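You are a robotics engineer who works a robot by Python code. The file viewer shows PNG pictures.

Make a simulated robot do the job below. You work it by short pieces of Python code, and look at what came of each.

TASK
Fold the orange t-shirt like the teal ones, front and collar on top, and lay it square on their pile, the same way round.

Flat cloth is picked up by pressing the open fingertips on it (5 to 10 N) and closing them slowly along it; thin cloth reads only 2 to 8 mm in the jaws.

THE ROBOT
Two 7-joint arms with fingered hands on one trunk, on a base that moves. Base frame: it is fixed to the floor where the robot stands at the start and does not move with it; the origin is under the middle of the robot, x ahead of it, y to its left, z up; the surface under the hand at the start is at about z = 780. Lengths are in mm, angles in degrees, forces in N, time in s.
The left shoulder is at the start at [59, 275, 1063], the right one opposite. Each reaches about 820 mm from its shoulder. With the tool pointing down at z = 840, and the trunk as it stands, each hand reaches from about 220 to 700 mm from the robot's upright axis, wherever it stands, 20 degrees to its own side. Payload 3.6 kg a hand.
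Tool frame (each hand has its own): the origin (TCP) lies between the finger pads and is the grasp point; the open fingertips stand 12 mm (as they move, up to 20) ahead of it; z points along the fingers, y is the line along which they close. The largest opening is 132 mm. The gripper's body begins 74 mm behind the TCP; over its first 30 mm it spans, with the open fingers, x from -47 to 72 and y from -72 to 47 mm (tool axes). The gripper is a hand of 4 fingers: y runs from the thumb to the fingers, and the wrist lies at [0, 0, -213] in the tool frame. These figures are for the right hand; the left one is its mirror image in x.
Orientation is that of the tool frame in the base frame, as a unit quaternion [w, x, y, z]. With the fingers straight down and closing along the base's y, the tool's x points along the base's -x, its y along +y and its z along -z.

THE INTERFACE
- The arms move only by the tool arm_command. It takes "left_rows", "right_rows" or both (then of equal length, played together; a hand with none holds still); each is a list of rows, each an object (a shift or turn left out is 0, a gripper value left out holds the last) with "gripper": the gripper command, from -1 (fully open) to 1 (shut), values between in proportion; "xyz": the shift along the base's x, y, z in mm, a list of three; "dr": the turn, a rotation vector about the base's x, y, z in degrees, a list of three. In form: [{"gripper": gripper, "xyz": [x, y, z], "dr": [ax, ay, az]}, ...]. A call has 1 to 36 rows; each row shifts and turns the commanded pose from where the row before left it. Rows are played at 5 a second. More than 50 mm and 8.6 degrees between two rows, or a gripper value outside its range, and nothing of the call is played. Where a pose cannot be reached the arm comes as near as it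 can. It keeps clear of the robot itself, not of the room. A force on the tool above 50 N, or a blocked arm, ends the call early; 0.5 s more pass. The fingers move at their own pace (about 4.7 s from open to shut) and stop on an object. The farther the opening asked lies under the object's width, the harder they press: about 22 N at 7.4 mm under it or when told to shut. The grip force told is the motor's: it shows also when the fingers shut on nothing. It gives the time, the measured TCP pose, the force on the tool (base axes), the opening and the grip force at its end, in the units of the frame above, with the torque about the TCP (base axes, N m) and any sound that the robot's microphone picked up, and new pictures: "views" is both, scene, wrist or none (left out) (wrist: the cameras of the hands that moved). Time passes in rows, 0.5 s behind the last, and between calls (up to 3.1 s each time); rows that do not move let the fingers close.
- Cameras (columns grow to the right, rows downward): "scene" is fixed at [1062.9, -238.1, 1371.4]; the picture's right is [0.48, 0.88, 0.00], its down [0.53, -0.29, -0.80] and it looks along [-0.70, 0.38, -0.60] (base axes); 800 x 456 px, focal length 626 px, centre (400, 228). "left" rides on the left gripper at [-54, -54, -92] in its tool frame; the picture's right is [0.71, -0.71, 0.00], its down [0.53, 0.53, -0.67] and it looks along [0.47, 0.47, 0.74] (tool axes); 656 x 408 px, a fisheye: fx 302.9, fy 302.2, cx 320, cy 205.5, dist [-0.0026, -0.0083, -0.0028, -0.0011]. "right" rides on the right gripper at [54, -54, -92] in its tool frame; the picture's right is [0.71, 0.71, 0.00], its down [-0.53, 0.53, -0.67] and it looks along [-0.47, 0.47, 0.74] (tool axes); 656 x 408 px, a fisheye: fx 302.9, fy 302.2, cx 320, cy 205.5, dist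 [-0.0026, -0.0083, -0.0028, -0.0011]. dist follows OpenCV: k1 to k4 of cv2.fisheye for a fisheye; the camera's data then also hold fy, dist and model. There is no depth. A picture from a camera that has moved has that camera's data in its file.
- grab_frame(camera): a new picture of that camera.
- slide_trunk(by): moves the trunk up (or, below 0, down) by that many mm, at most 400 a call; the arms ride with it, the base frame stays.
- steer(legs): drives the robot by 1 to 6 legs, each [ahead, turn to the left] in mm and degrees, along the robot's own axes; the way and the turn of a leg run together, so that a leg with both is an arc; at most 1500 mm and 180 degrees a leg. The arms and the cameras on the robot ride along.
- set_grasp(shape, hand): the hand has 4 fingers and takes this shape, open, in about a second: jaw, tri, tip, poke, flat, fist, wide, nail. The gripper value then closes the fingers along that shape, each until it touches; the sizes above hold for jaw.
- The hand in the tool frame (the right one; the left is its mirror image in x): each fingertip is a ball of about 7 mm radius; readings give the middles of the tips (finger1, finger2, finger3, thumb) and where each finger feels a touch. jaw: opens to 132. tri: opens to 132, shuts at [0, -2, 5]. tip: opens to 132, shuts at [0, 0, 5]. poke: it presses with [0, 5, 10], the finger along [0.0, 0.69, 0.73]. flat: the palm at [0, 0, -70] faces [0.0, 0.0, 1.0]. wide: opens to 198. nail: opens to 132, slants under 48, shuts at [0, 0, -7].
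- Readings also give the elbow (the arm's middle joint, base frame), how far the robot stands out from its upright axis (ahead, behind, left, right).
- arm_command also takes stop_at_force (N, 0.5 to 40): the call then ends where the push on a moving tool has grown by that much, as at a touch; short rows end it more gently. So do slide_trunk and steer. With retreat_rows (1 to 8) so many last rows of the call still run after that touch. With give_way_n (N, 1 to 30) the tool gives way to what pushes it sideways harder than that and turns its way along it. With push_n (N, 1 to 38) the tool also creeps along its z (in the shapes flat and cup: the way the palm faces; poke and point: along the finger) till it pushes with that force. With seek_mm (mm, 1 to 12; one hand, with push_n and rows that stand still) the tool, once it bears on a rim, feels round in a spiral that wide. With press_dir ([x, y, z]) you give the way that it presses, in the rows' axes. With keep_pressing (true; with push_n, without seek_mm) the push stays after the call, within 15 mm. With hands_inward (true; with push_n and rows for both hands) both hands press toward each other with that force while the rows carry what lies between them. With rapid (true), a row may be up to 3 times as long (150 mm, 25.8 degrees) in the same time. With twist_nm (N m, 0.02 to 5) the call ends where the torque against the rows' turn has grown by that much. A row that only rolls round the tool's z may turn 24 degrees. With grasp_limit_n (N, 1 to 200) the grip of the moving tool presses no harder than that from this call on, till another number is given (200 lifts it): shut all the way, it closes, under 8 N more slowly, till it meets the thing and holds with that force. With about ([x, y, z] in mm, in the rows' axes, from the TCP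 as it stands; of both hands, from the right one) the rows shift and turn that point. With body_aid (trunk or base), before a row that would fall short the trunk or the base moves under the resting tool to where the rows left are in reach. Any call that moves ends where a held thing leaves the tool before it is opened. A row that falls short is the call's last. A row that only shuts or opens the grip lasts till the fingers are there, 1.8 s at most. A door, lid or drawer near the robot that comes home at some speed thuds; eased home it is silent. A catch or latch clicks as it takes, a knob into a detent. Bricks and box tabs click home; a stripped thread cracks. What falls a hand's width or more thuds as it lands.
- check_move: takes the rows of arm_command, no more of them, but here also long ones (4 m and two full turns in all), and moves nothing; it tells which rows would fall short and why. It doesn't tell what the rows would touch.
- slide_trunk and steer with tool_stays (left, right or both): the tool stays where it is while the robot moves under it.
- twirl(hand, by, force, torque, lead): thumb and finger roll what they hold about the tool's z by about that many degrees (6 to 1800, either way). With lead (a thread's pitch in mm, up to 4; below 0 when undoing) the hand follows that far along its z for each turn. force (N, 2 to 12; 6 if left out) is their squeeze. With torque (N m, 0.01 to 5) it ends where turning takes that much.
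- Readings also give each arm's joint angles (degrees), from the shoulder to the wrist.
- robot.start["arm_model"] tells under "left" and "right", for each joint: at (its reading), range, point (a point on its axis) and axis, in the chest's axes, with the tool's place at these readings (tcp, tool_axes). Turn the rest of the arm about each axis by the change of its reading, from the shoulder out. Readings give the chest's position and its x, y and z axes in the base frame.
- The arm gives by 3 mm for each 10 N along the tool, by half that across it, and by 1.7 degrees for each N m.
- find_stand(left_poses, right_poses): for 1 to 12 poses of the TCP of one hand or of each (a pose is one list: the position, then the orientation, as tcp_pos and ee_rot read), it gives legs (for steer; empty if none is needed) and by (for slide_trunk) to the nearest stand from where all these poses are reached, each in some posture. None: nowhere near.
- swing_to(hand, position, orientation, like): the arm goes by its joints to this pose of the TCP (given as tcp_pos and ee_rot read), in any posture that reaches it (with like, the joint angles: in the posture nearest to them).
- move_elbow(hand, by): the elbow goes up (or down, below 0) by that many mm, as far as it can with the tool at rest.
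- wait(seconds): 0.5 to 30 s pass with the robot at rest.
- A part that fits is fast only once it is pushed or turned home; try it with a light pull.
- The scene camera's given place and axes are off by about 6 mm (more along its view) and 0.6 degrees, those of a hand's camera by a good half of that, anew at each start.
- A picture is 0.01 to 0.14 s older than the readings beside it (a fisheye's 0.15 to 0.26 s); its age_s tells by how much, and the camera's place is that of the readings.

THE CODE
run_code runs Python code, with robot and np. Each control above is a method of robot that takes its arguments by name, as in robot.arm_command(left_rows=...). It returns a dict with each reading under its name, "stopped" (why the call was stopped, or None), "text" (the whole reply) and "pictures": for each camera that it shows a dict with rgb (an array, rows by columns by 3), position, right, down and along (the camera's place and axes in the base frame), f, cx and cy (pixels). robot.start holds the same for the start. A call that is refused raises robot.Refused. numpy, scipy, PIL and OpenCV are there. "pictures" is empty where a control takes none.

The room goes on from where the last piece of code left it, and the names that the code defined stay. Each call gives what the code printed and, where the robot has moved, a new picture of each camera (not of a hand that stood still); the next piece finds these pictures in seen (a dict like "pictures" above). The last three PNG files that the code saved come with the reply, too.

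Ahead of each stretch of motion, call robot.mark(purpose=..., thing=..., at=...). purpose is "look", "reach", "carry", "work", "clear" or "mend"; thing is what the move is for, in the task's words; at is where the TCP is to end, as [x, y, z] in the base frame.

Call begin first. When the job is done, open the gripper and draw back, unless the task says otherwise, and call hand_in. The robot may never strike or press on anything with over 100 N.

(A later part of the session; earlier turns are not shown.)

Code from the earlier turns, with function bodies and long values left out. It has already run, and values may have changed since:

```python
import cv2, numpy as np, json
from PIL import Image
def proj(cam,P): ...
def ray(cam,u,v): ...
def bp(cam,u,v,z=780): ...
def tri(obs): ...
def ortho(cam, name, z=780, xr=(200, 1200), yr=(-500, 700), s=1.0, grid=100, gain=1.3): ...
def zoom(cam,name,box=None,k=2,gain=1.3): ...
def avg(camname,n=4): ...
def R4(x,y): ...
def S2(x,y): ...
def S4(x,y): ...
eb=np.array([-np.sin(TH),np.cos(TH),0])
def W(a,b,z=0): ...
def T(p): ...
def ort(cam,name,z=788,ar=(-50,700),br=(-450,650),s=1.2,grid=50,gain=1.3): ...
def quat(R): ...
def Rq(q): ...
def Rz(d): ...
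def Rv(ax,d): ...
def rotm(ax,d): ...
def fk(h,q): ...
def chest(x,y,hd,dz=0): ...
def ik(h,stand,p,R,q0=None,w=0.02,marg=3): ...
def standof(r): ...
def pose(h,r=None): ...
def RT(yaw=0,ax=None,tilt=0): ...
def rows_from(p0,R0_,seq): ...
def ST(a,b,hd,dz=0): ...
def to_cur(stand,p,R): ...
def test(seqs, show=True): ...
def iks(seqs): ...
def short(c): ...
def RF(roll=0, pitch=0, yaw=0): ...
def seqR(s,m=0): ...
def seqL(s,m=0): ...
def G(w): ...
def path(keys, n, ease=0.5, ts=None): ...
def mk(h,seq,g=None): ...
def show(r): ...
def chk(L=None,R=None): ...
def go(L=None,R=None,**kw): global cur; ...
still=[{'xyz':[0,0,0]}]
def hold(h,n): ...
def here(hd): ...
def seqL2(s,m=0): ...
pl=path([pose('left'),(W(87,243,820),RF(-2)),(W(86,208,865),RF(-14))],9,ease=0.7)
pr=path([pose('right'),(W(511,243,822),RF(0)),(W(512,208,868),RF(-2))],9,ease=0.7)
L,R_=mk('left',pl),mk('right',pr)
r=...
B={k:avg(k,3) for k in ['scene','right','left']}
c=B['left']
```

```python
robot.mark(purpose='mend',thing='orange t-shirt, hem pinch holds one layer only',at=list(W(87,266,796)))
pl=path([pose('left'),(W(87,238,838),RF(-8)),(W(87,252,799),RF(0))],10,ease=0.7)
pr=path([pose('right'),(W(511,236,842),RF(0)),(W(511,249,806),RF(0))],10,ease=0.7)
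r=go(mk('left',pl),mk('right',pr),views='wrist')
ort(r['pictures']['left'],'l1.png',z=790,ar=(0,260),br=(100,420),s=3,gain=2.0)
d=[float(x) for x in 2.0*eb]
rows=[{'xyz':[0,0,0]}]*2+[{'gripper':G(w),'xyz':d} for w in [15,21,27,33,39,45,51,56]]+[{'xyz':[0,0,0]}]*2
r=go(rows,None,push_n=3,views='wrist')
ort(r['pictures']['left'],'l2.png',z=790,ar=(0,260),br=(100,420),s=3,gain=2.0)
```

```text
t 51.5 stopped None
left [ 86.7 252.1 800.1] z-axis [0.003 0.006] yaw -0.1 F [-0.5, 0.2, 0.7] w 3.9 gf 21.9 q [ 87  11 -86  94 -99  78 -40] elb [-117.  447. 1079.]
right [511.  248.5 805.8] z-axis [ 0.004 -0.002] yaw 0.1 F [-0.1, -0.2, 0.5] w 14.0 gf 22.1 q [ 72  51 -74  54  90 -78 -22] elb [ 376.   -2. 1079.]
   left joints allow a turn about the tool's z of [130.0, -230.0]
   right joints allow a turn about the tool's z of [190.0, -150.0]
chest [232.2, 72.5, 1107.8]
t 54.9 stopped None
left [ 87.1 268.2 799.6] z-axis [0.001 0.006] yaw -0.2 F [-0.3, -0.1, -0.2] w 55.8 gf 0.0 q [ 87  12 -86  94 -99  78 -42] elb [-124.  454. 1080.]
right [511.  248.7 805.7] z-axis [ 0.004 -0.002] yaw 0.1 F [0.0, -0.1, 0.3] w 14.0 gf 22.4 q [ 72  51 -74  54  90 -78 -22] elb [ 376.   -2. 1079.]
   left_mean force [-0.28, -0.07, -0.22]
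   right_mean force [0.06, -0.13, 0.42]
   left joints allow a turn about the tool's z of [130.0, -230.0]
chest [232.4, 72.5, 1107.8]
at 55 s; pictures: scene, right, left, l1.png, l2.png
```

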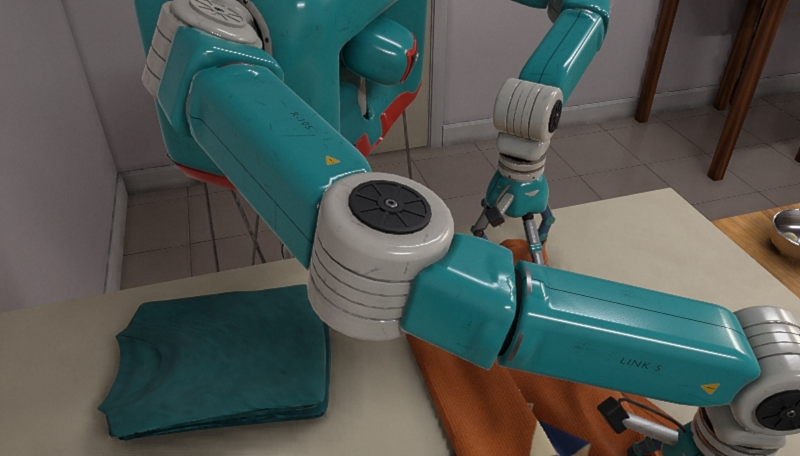

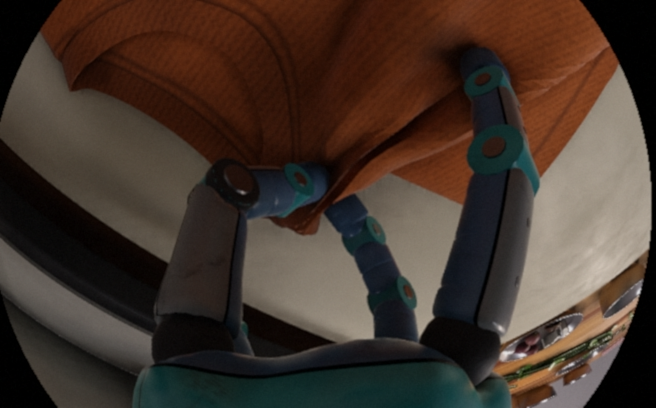

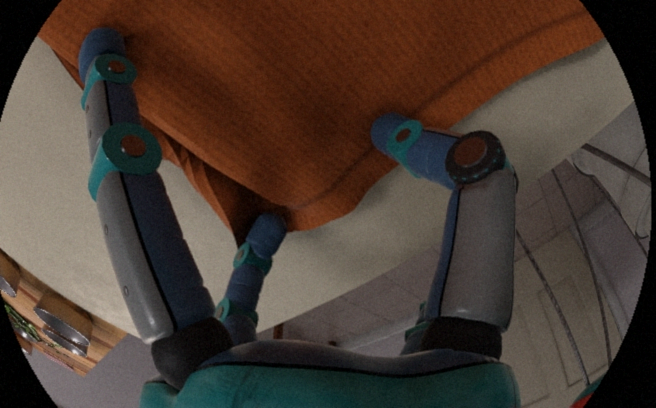

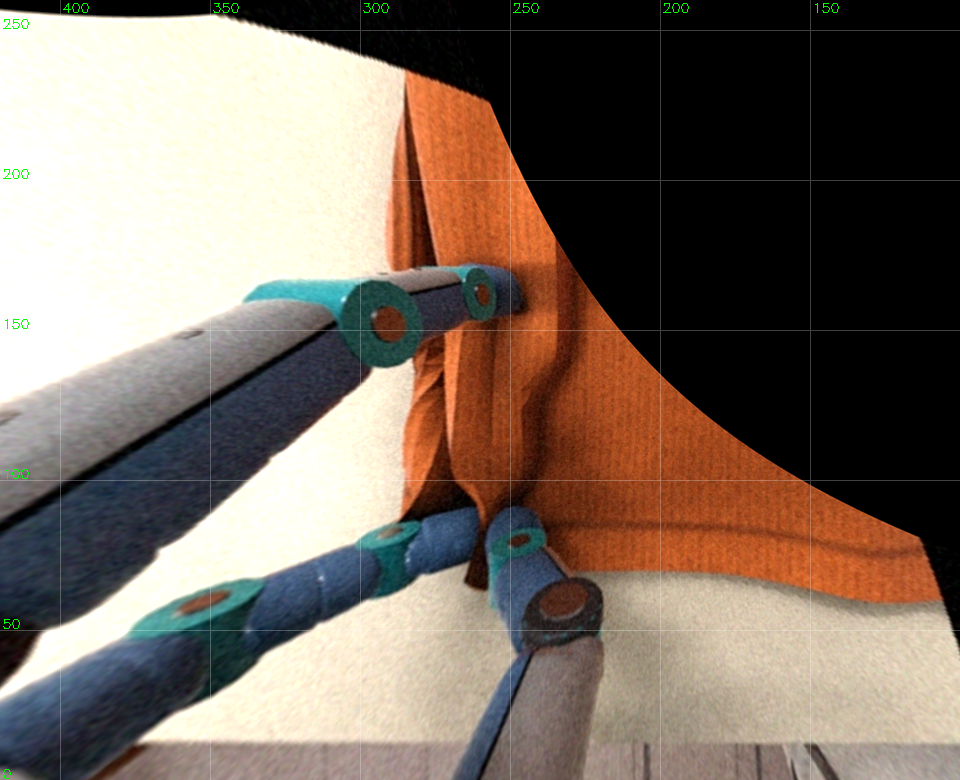

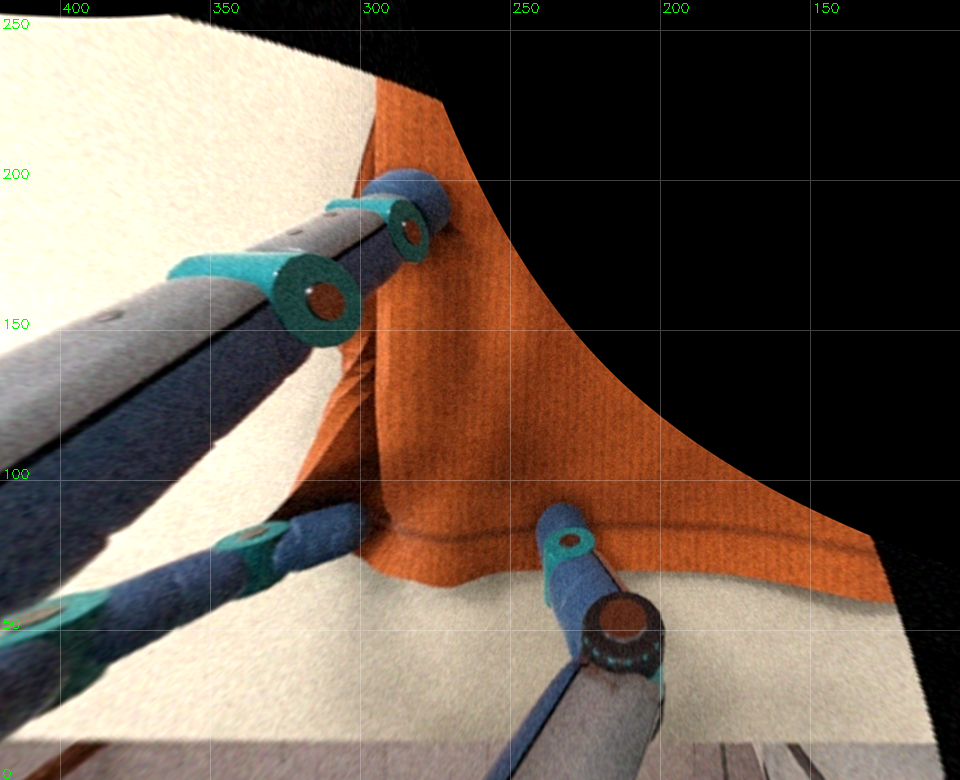

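```python
B={k:avg(k,5) for k in ['scene','right','left']}
zoom(B['left'],'l.png',(40,20,420,290),4,2.6)
zoom(B['scene'],'s.png',(440,200,800,456),4,2.0)
zoom(B['right'],'r.png',(280,0,656,260),3,1.8)
```

```text
at 55 s; pictures: l.png, s.png, r.png
```

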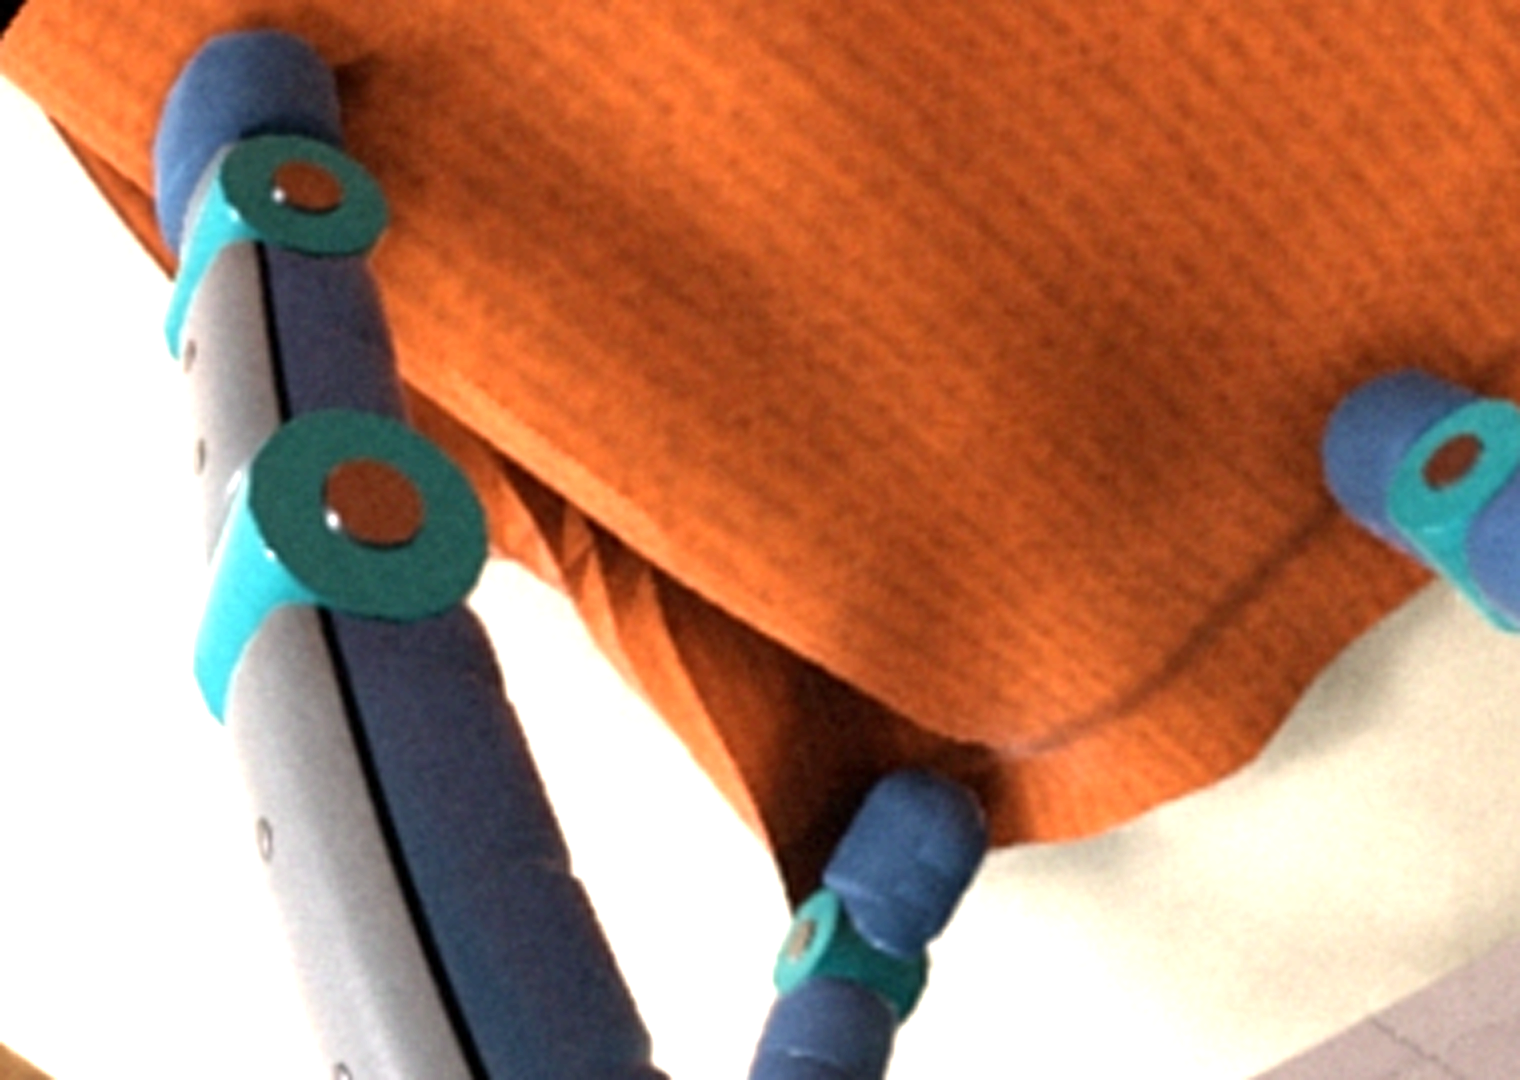

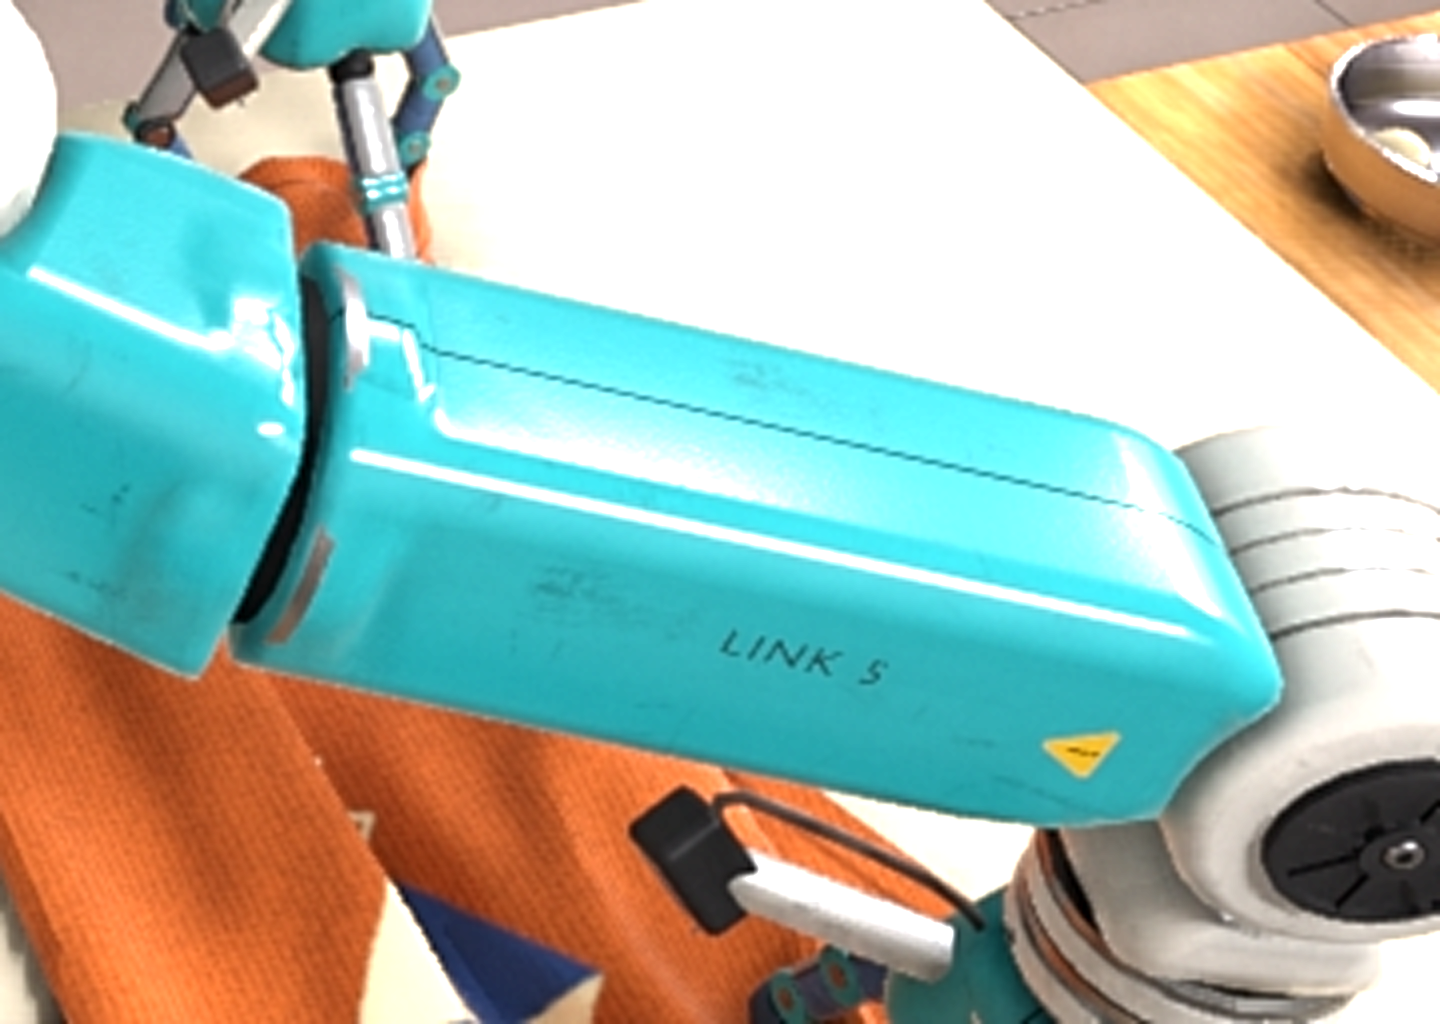

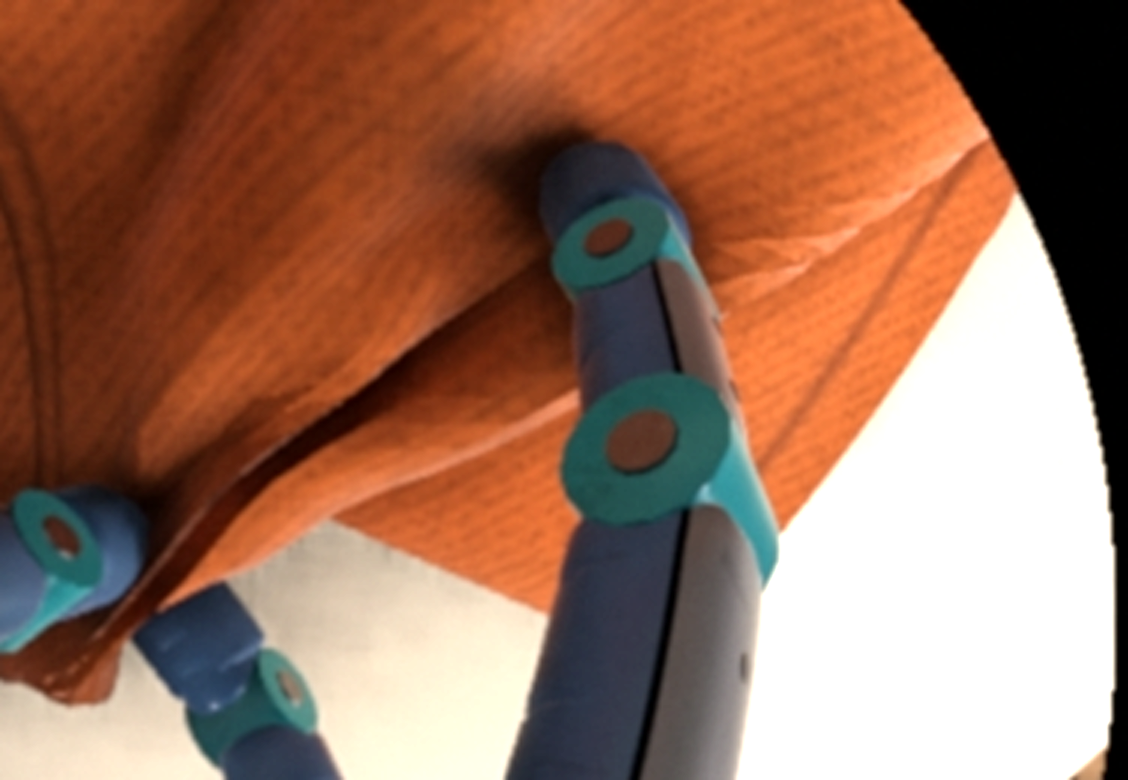

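```python
r=go(still*6,None,push_n=9)
rows=[{'gripper':G(w)} for w in [52,48,44,40,36,32,28,24,20,16]]+[{'gripper':1.0},{'gripper':1.0},{'gripper':1.0}]
r=go(rows,None,push_n=9,views='wrist'); print(r['left_fingertips'])
zoom(r['pictures']['left'],'l.png',(80,20,480,300),3,2.4)
```

```text
t 56.5 stopped None
left [ 86.9 268.2 795.6] z-axis [0.005 0.015] yaw -0.3 F [-1.0, 0.9, 9.0] w 55.8 gf 0.1 q [ 86  12 -87  94 -99  78 -42] elb [-123.  454. 1079.]
right [510.8 248.5 805.9] z-axis [ 0.004 -0.002] yaw 0.1 F [0.2, -0.2, 0.4] w 14.0 gf 21.8 q [ 72  51 -74  54  90 -78 -22] elb [ 376.   -2. 1079.]
   left_mean force [-0.91, 0.82, 7.08]
   right_mean force [0.1, -0.14, 0.38]
   left joints allow a turn about the tool's z of [130.0, -230.0]
chest [231.9, 72.3, 1107.8]
t 63.1 stopped None
left [ 87.5 266.8 790.8] z-axis [0.006 0.003] yaw -0.3 F [-0.5, -0.7, 9.2] w 16.8 gf 22.0 q [ 86  12 -87  93 -99  77 -42] elb [-123.  453. 1075.]
right [510.8 248.3 806.3] z-axis [0.004 0.   ] yaw -0.0 F [0.2, -0.1, 0.1] w 14.0 gf 22.1 q [ 72  51 -74  54  90 -78 -22] elb [ 376.   -2. 1079.]
   left_mean force [-0.63, -0.45, 8.6]
   right_mean force [0.1, -0.03, 0.29]
   left joints allow a turn about the tool's z of [130.0, -230.0]
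chest [232.0, 72.0, 1107.9]
[[-85.1, 0.3, -1.0], [-0.4, 6.7, 1.3], [85.1, 0.2, 0.0], [-0.5, -6.9, 1.3]]
at 63 s; pictures: scene, left, l.png
```

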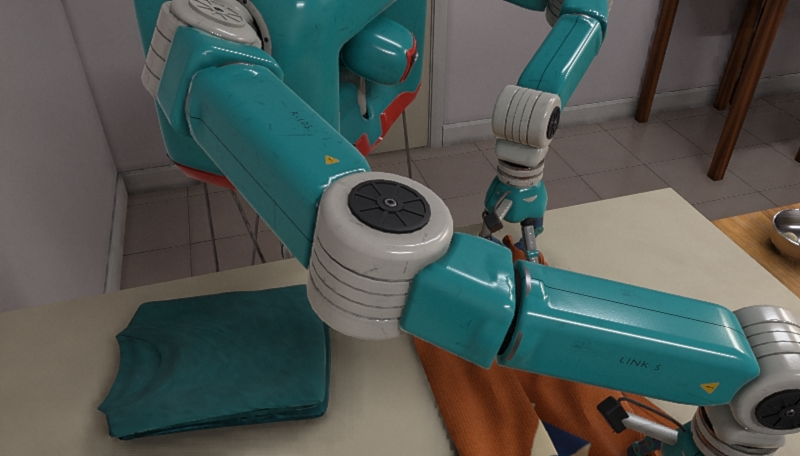

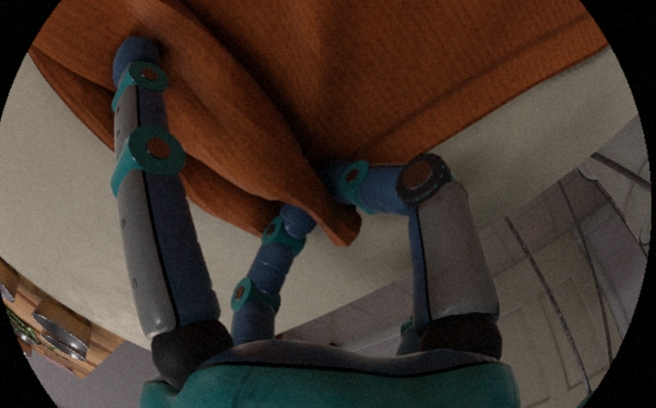

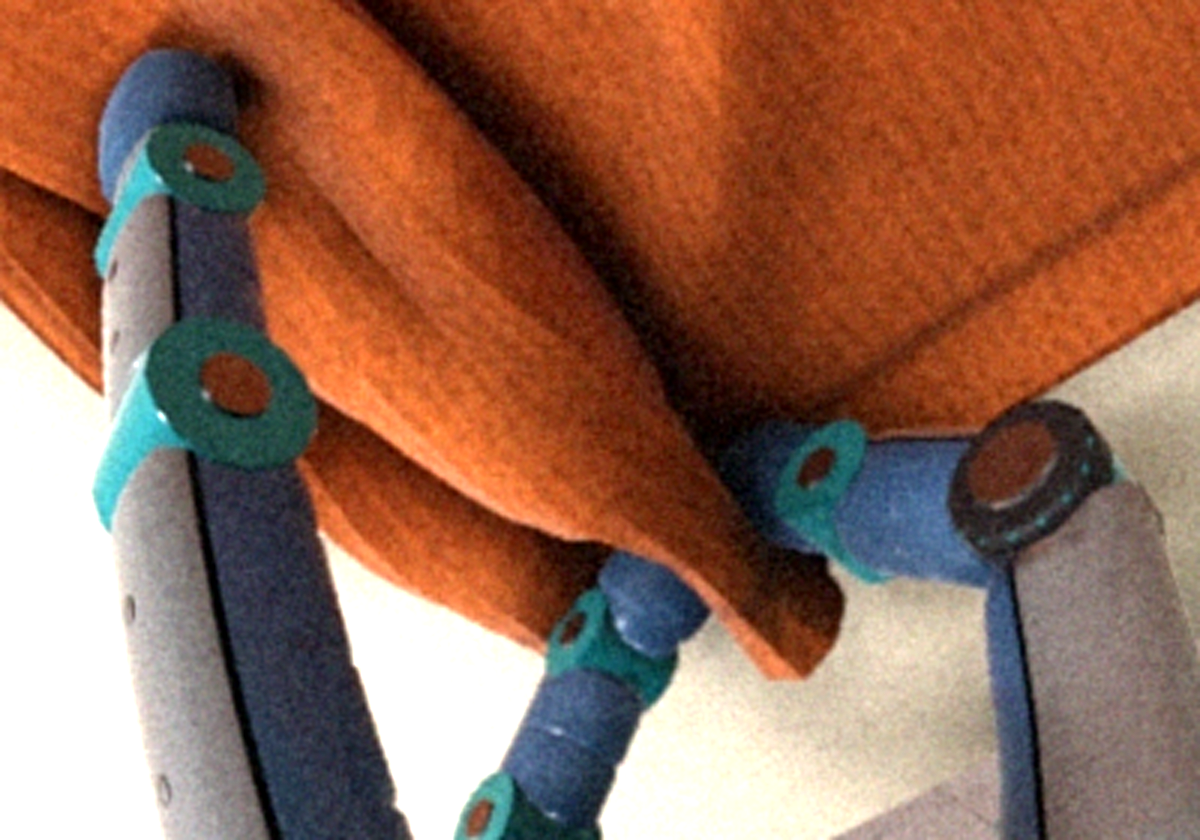

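```python
robot.mark(purpose='work',thing='orange t-shirt, fold left side under',at=list(W(511,95,962)))
pl=path([pose('left'),(W(87,255,818),RF(-2)),(W(86,195,885),RF(-17)),(W(86,100,958),RF(-33))],21,ease=0.8,ts=[0,0.13,0.5,1])
pr=path([pose('right'),(W(511,243,824),RF(0)),(W(512,188,888),RF(-3)),(W(512,95,962),RF(-8))],21,ease=0.8,ts=[0,0.13,0.5,1])
L,R_=mk('left',pl),mk('right',pr)
if chk(L,R_):
    r=go(L,R_,views='both')
    B={k:avg(k,3) for k in ['scene','right','left']}
    zoom(B['left'],'l.png',(0,0,656,330),2,2.4); zoom(B['right'],'r.png',(0,0,656,330),2,2.0); zoom(B['scene'],'s.png',(330,160,700,456),3,2.0)
```

```text
every row is in reach
t 67.8 stopped None
left [ 85.7 101.1 954.3] z-axis [-0.002 -0.544] yaw 0.4 F [0.3, -0.5, 2.0] w 15.2 gf 22.5 q [ 87   7 -65  98 -78  73 -36] elb [-103.  431. 1089.]
right [512.   96.2 961.6] z-axis [ 0.002 -0.134] yaw -0.1 F [-0.1, -0.2, -0.3] w 14.0 gf 21.8 q [ 79  81 -72  84  97 -96 -19] elb [ 389. -138. 1176.]
   left joints allow a turn about the tool's z of [130.0, -240.0]
   right joints allow a turn about the tool's z of [190.0, -150.0]
chest [232.2, 72.2, 1110.2]
at 69 s; pictures: scene, right, left, l.png, r.png, s.png
```

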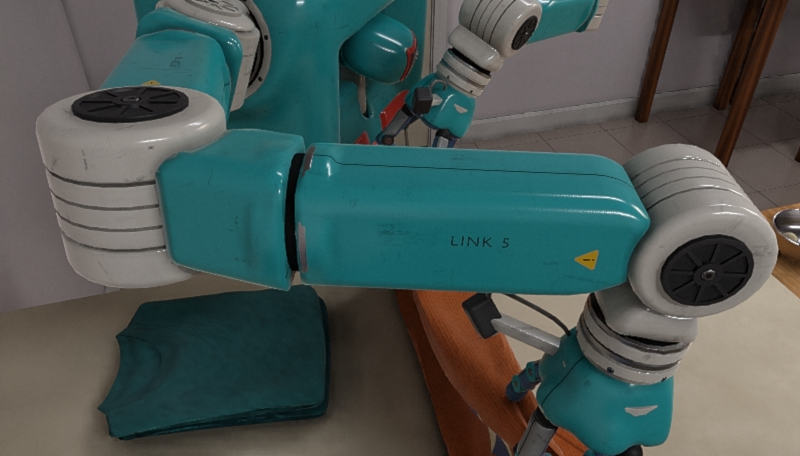

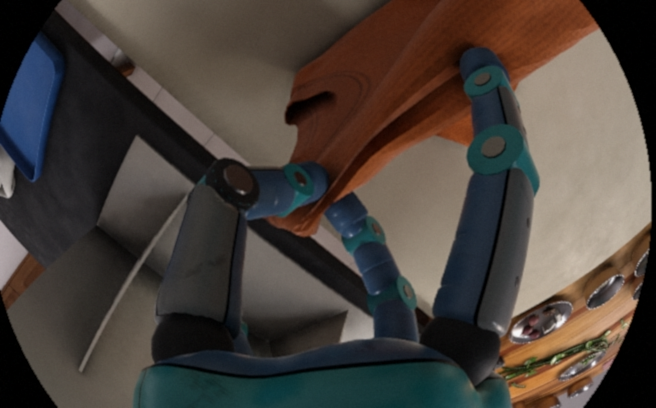

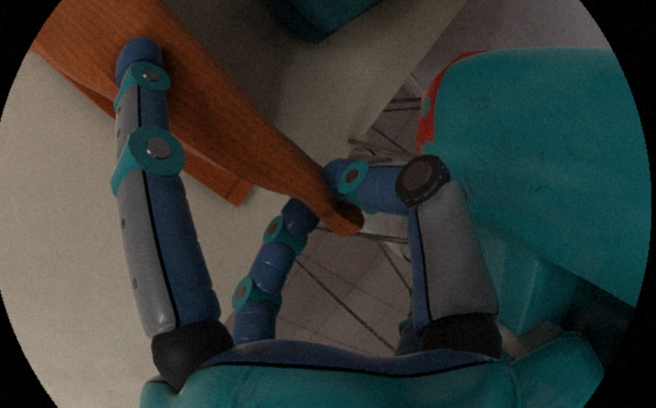

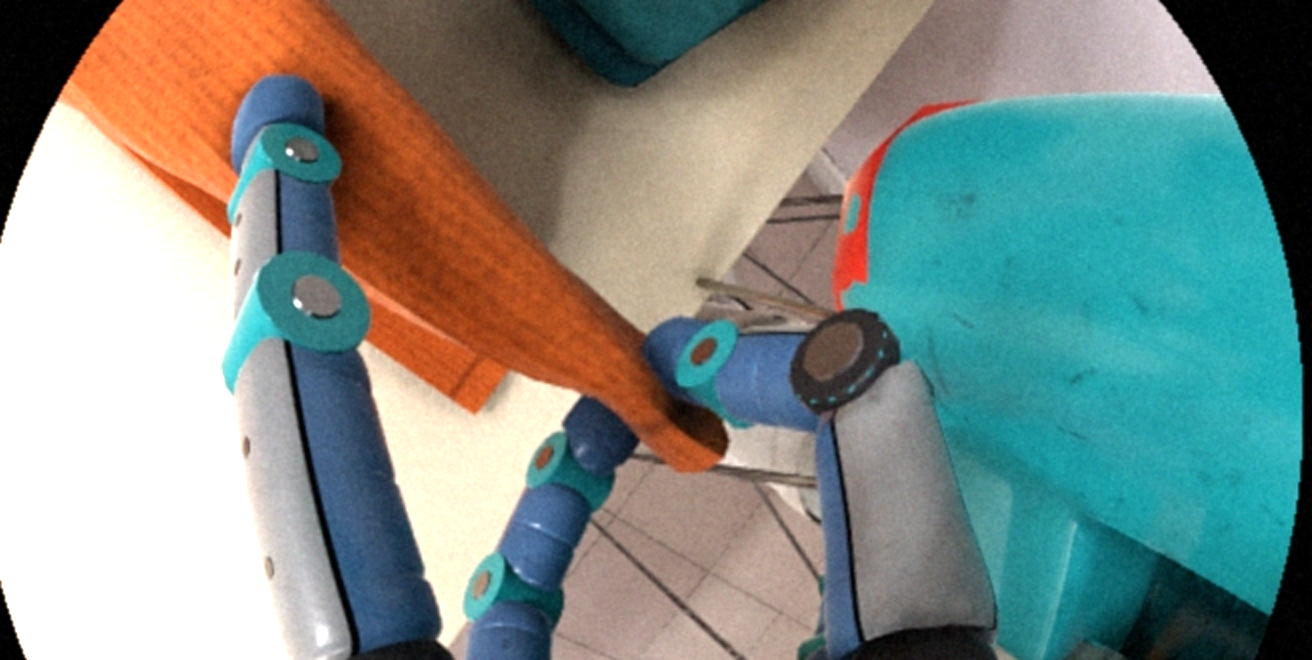

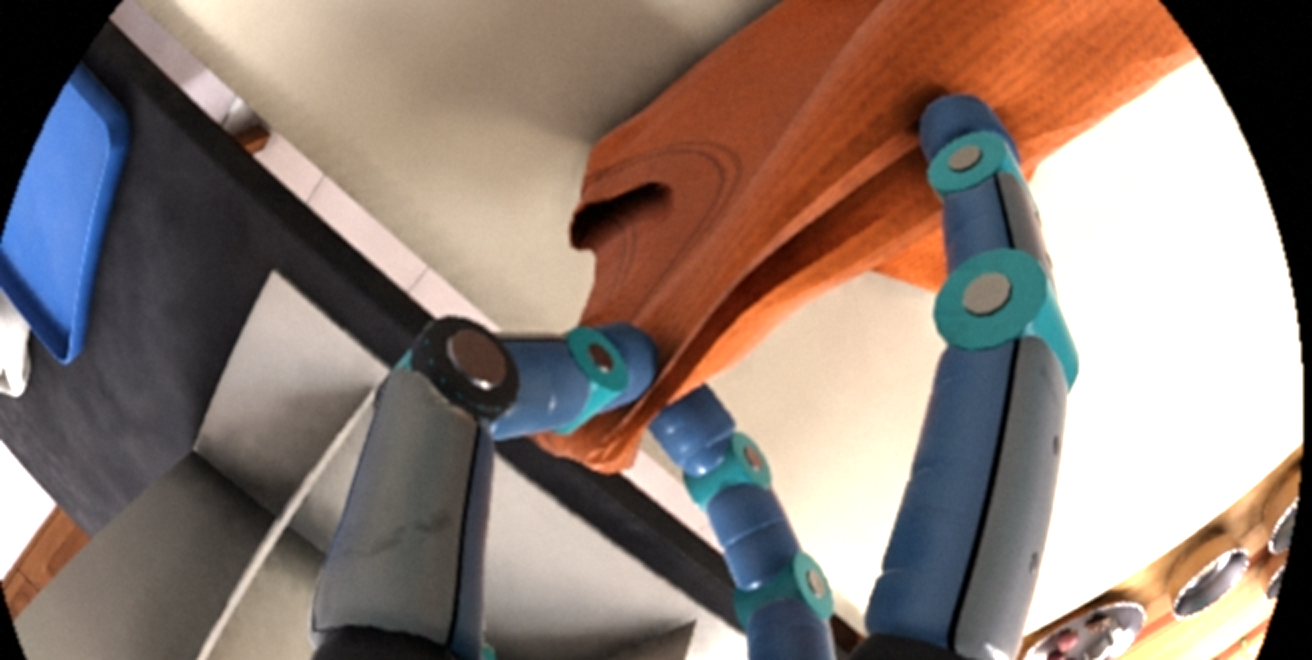

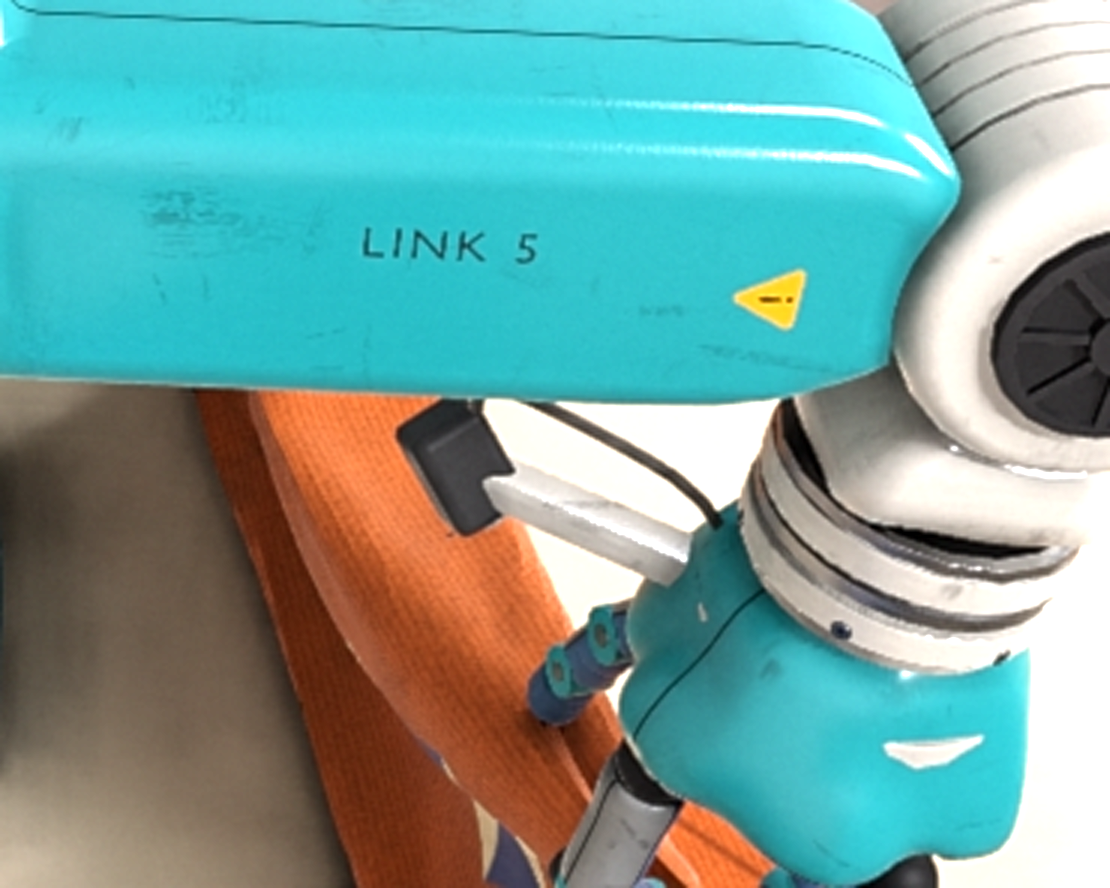

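```python
for nm,c,pts in [('L',B['left'],[(238,206),(254,185),(60,72),(112,116),(184,170),(185,145),(236,175)]),('R',B['right'],[(436,136),(472,144),(517,84),(295,74),(390,0)])]:
    print(nm,T(c['position']).round())
    for p in pts: print(p,[T(bp(c,*p,z))[:2].round().tolist() for z in [790,820,860,900]])
ort(B['right'],'r.png',z=790,ar=(200,620),br=(0,350),s=2.5,gain=1.9); ort(B['left'],'l.png',z=790,ar=(0,420),br=(0,350),s=2.5,gain=2.2)
im=B['scene']['rgb'].copy(); im=cv2.resize(np.clip(im*1.8,0,255).astype(np.uint8),None,fx=2,fy=2)
for z,b,col in [(958,98,(0,255,0)),(930,98,(255,255,0)),(790,73,(0,0,255)),(790,160,(255,0,255))]:
    uv=proj(B['scene'],np.array([W(a,b,z) for a in np.linspace(86,512,20)]))*2
    for u,v in uv: cv2.circle(im,(int(u),int(v)),3,col,-1)
Image.fromarray(im[200:,600:1400]).save('s.png')
```

```text
L [ 140.  106. 1060.]
(238, 206) [[62.0, 150.0], [71.0, 145.0], [82.0, 138.0], [94.0, 132.0]]
(254, 185) [[62.0, 125.0], [70.0, 123.0], [82.0, 120.0], [94.0, 117.0]]
(60, 72) [[278.0, 146.0], [263.0, 142.0], [242.0, 136.0], [222.0, 130.0]]
(112, 116) [[206.0, 149.0], [198.0, 144.0], [189.0, 138.0], [179.0, 131.0]]
(184, 170) [[123.0, 150.0], [125.0, 145.0], [127.0, 139.0], [130.0, 132.0]]
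(185, 145) [[135.0, 132.0], [135.0, 129.0], [136.0, 125.0], [137.0, 121.0]]
(236, 175) [[81.0, 127.0], [88.0, 125.0], [96.0, 122.0], [105.0, 119.0]]
R [ 459.   55. 1061.]
(436, 136) [[473.0, 194.0], [471.0, 179.0], [469.0, 158.0], [467.0, 138.0]]
(472, 144) [[447.0, 226.0], [449.0, 207.0], [450.0, 182.0], [452.0, 156.0]]
(517, 84) [[372.0, 201.0], [382.0, 185.0], [395.0, 163.0], [407.0, 142.0]]
(295, 74) [[532.0, 61.0], [524.0, 60.0], [513.0, 59.0], [502.0, 58.0]]
(390, 0) [[425.0, 67.0], [429.0, 66.0], [434.0, 64.0], [438.0, 62.0]]
at 69 s; pictures: r.png, l.png, s.png
```

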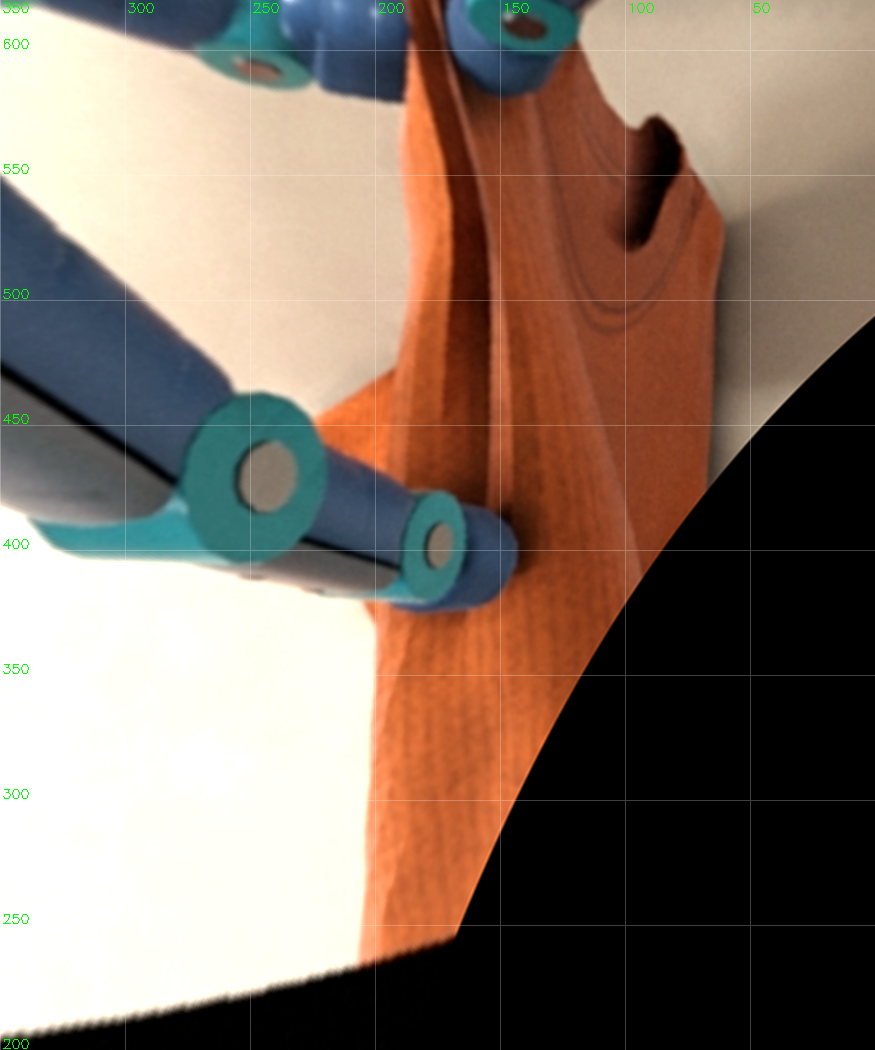

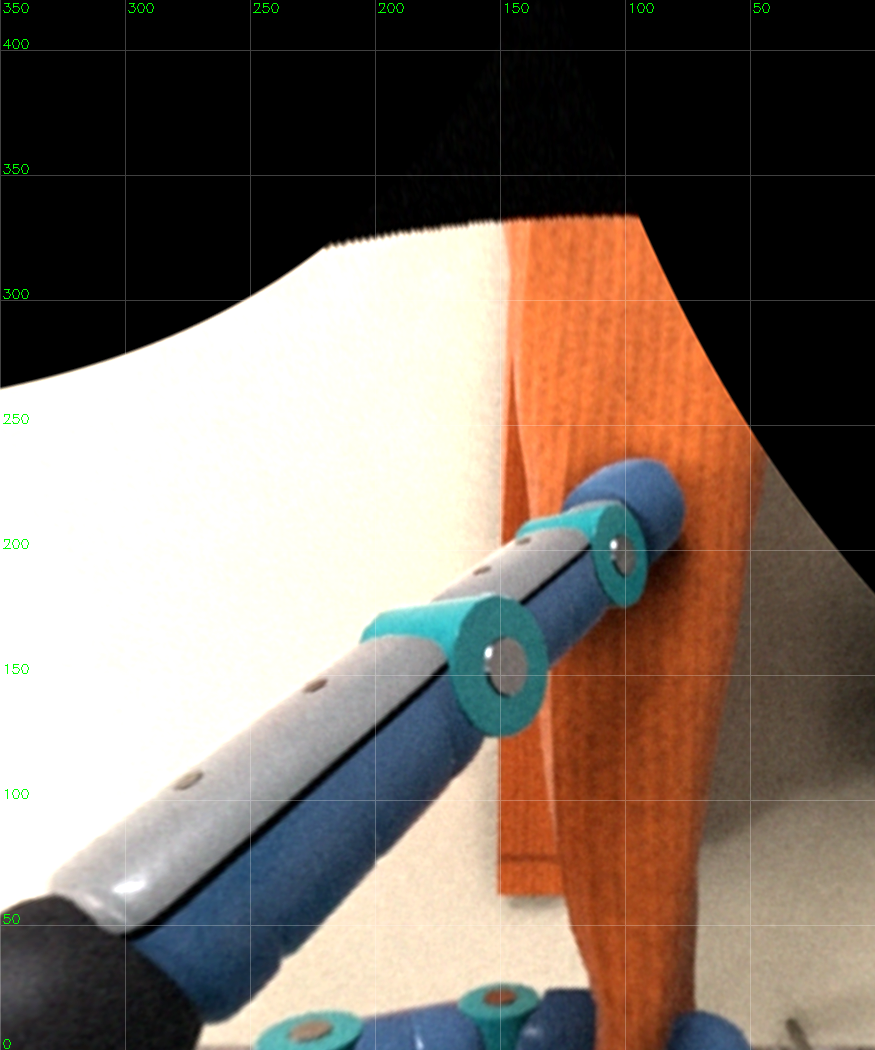

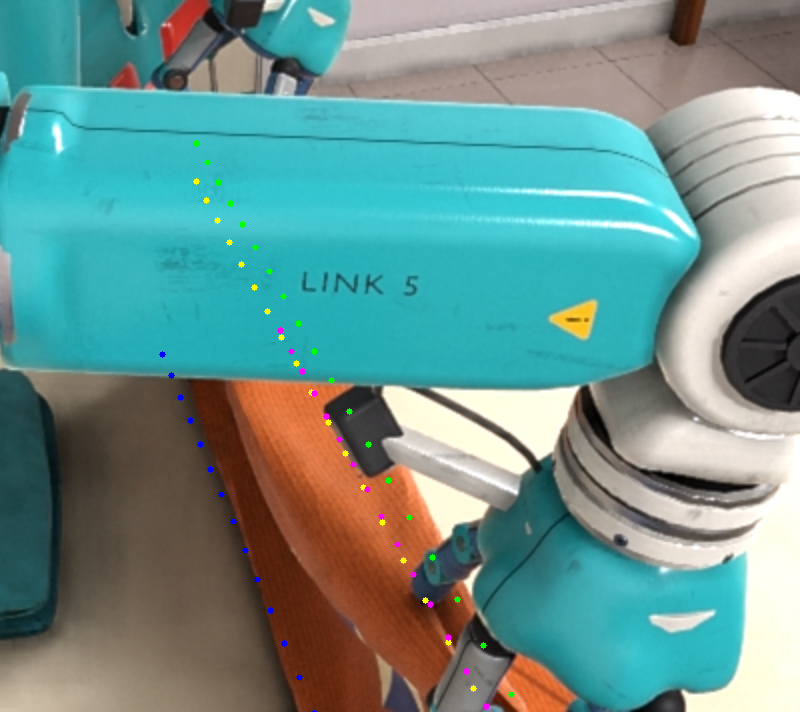

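```python
pl=path([pose('left'),(W(85,133,916),RF(-28)),(W(85,199,846),RF(-20)),(W(85,254,804),RF(-14))],24,ease=0.6)
pr=path([pose('right'),(W(512,130,922),RF(-8)),(W(512,197,851),RF(-8)),(W(513,252,809),RF(-8))],24,ease=0.6)
L,R_=mk('left',pl),mk('right',pr)
if chk(L,R_):
    r=go(L,R_,views='both')
    B={k:avg(k,3) for k in ['scene','right','left']}
    ort(B['scene'],'a.png',z=798,ar=(0,500),br=(-50,400),s=2,gain=1.7);ort(B['right'],'r.png',z=798,ar=(330,620),br=(30,380),s=3,gain=1.7);ort(B['left'],'l.png',z=798,ar=(0,270),br=(30,380),s=3,gain=2)
```

```text
every row is in reach
t 73.9 stopped None
left [ 85.1 254.4 803.2] z-axis [ 0.004 -0.247] yaw -0.0 F [0.0, -0.5, 0.9] w 15.2 gf 22.2 q [ 80  16 -81  93 -92  73 -51] elb [-149.  473. 1057.]
right [513.6 251.5 809.1] z-axis [-0.001 -0.145] yaw 0.1 F [-0.7, -0.5, -0.1] w 14.0 gf 22.2 q [ 75  42 -76  38  88 -86 -28] elb [ 354.   46. 1078.]
   left joints allow a turn about the tool's z of [120.0, -220.0]
   right joints allow a turn about the tool's z of [200.0, -140.0]
chest [232.2, 72.0, 1110.2]
at 74 s; pictures: scene, right, left, a.png, r.png, l.png
```

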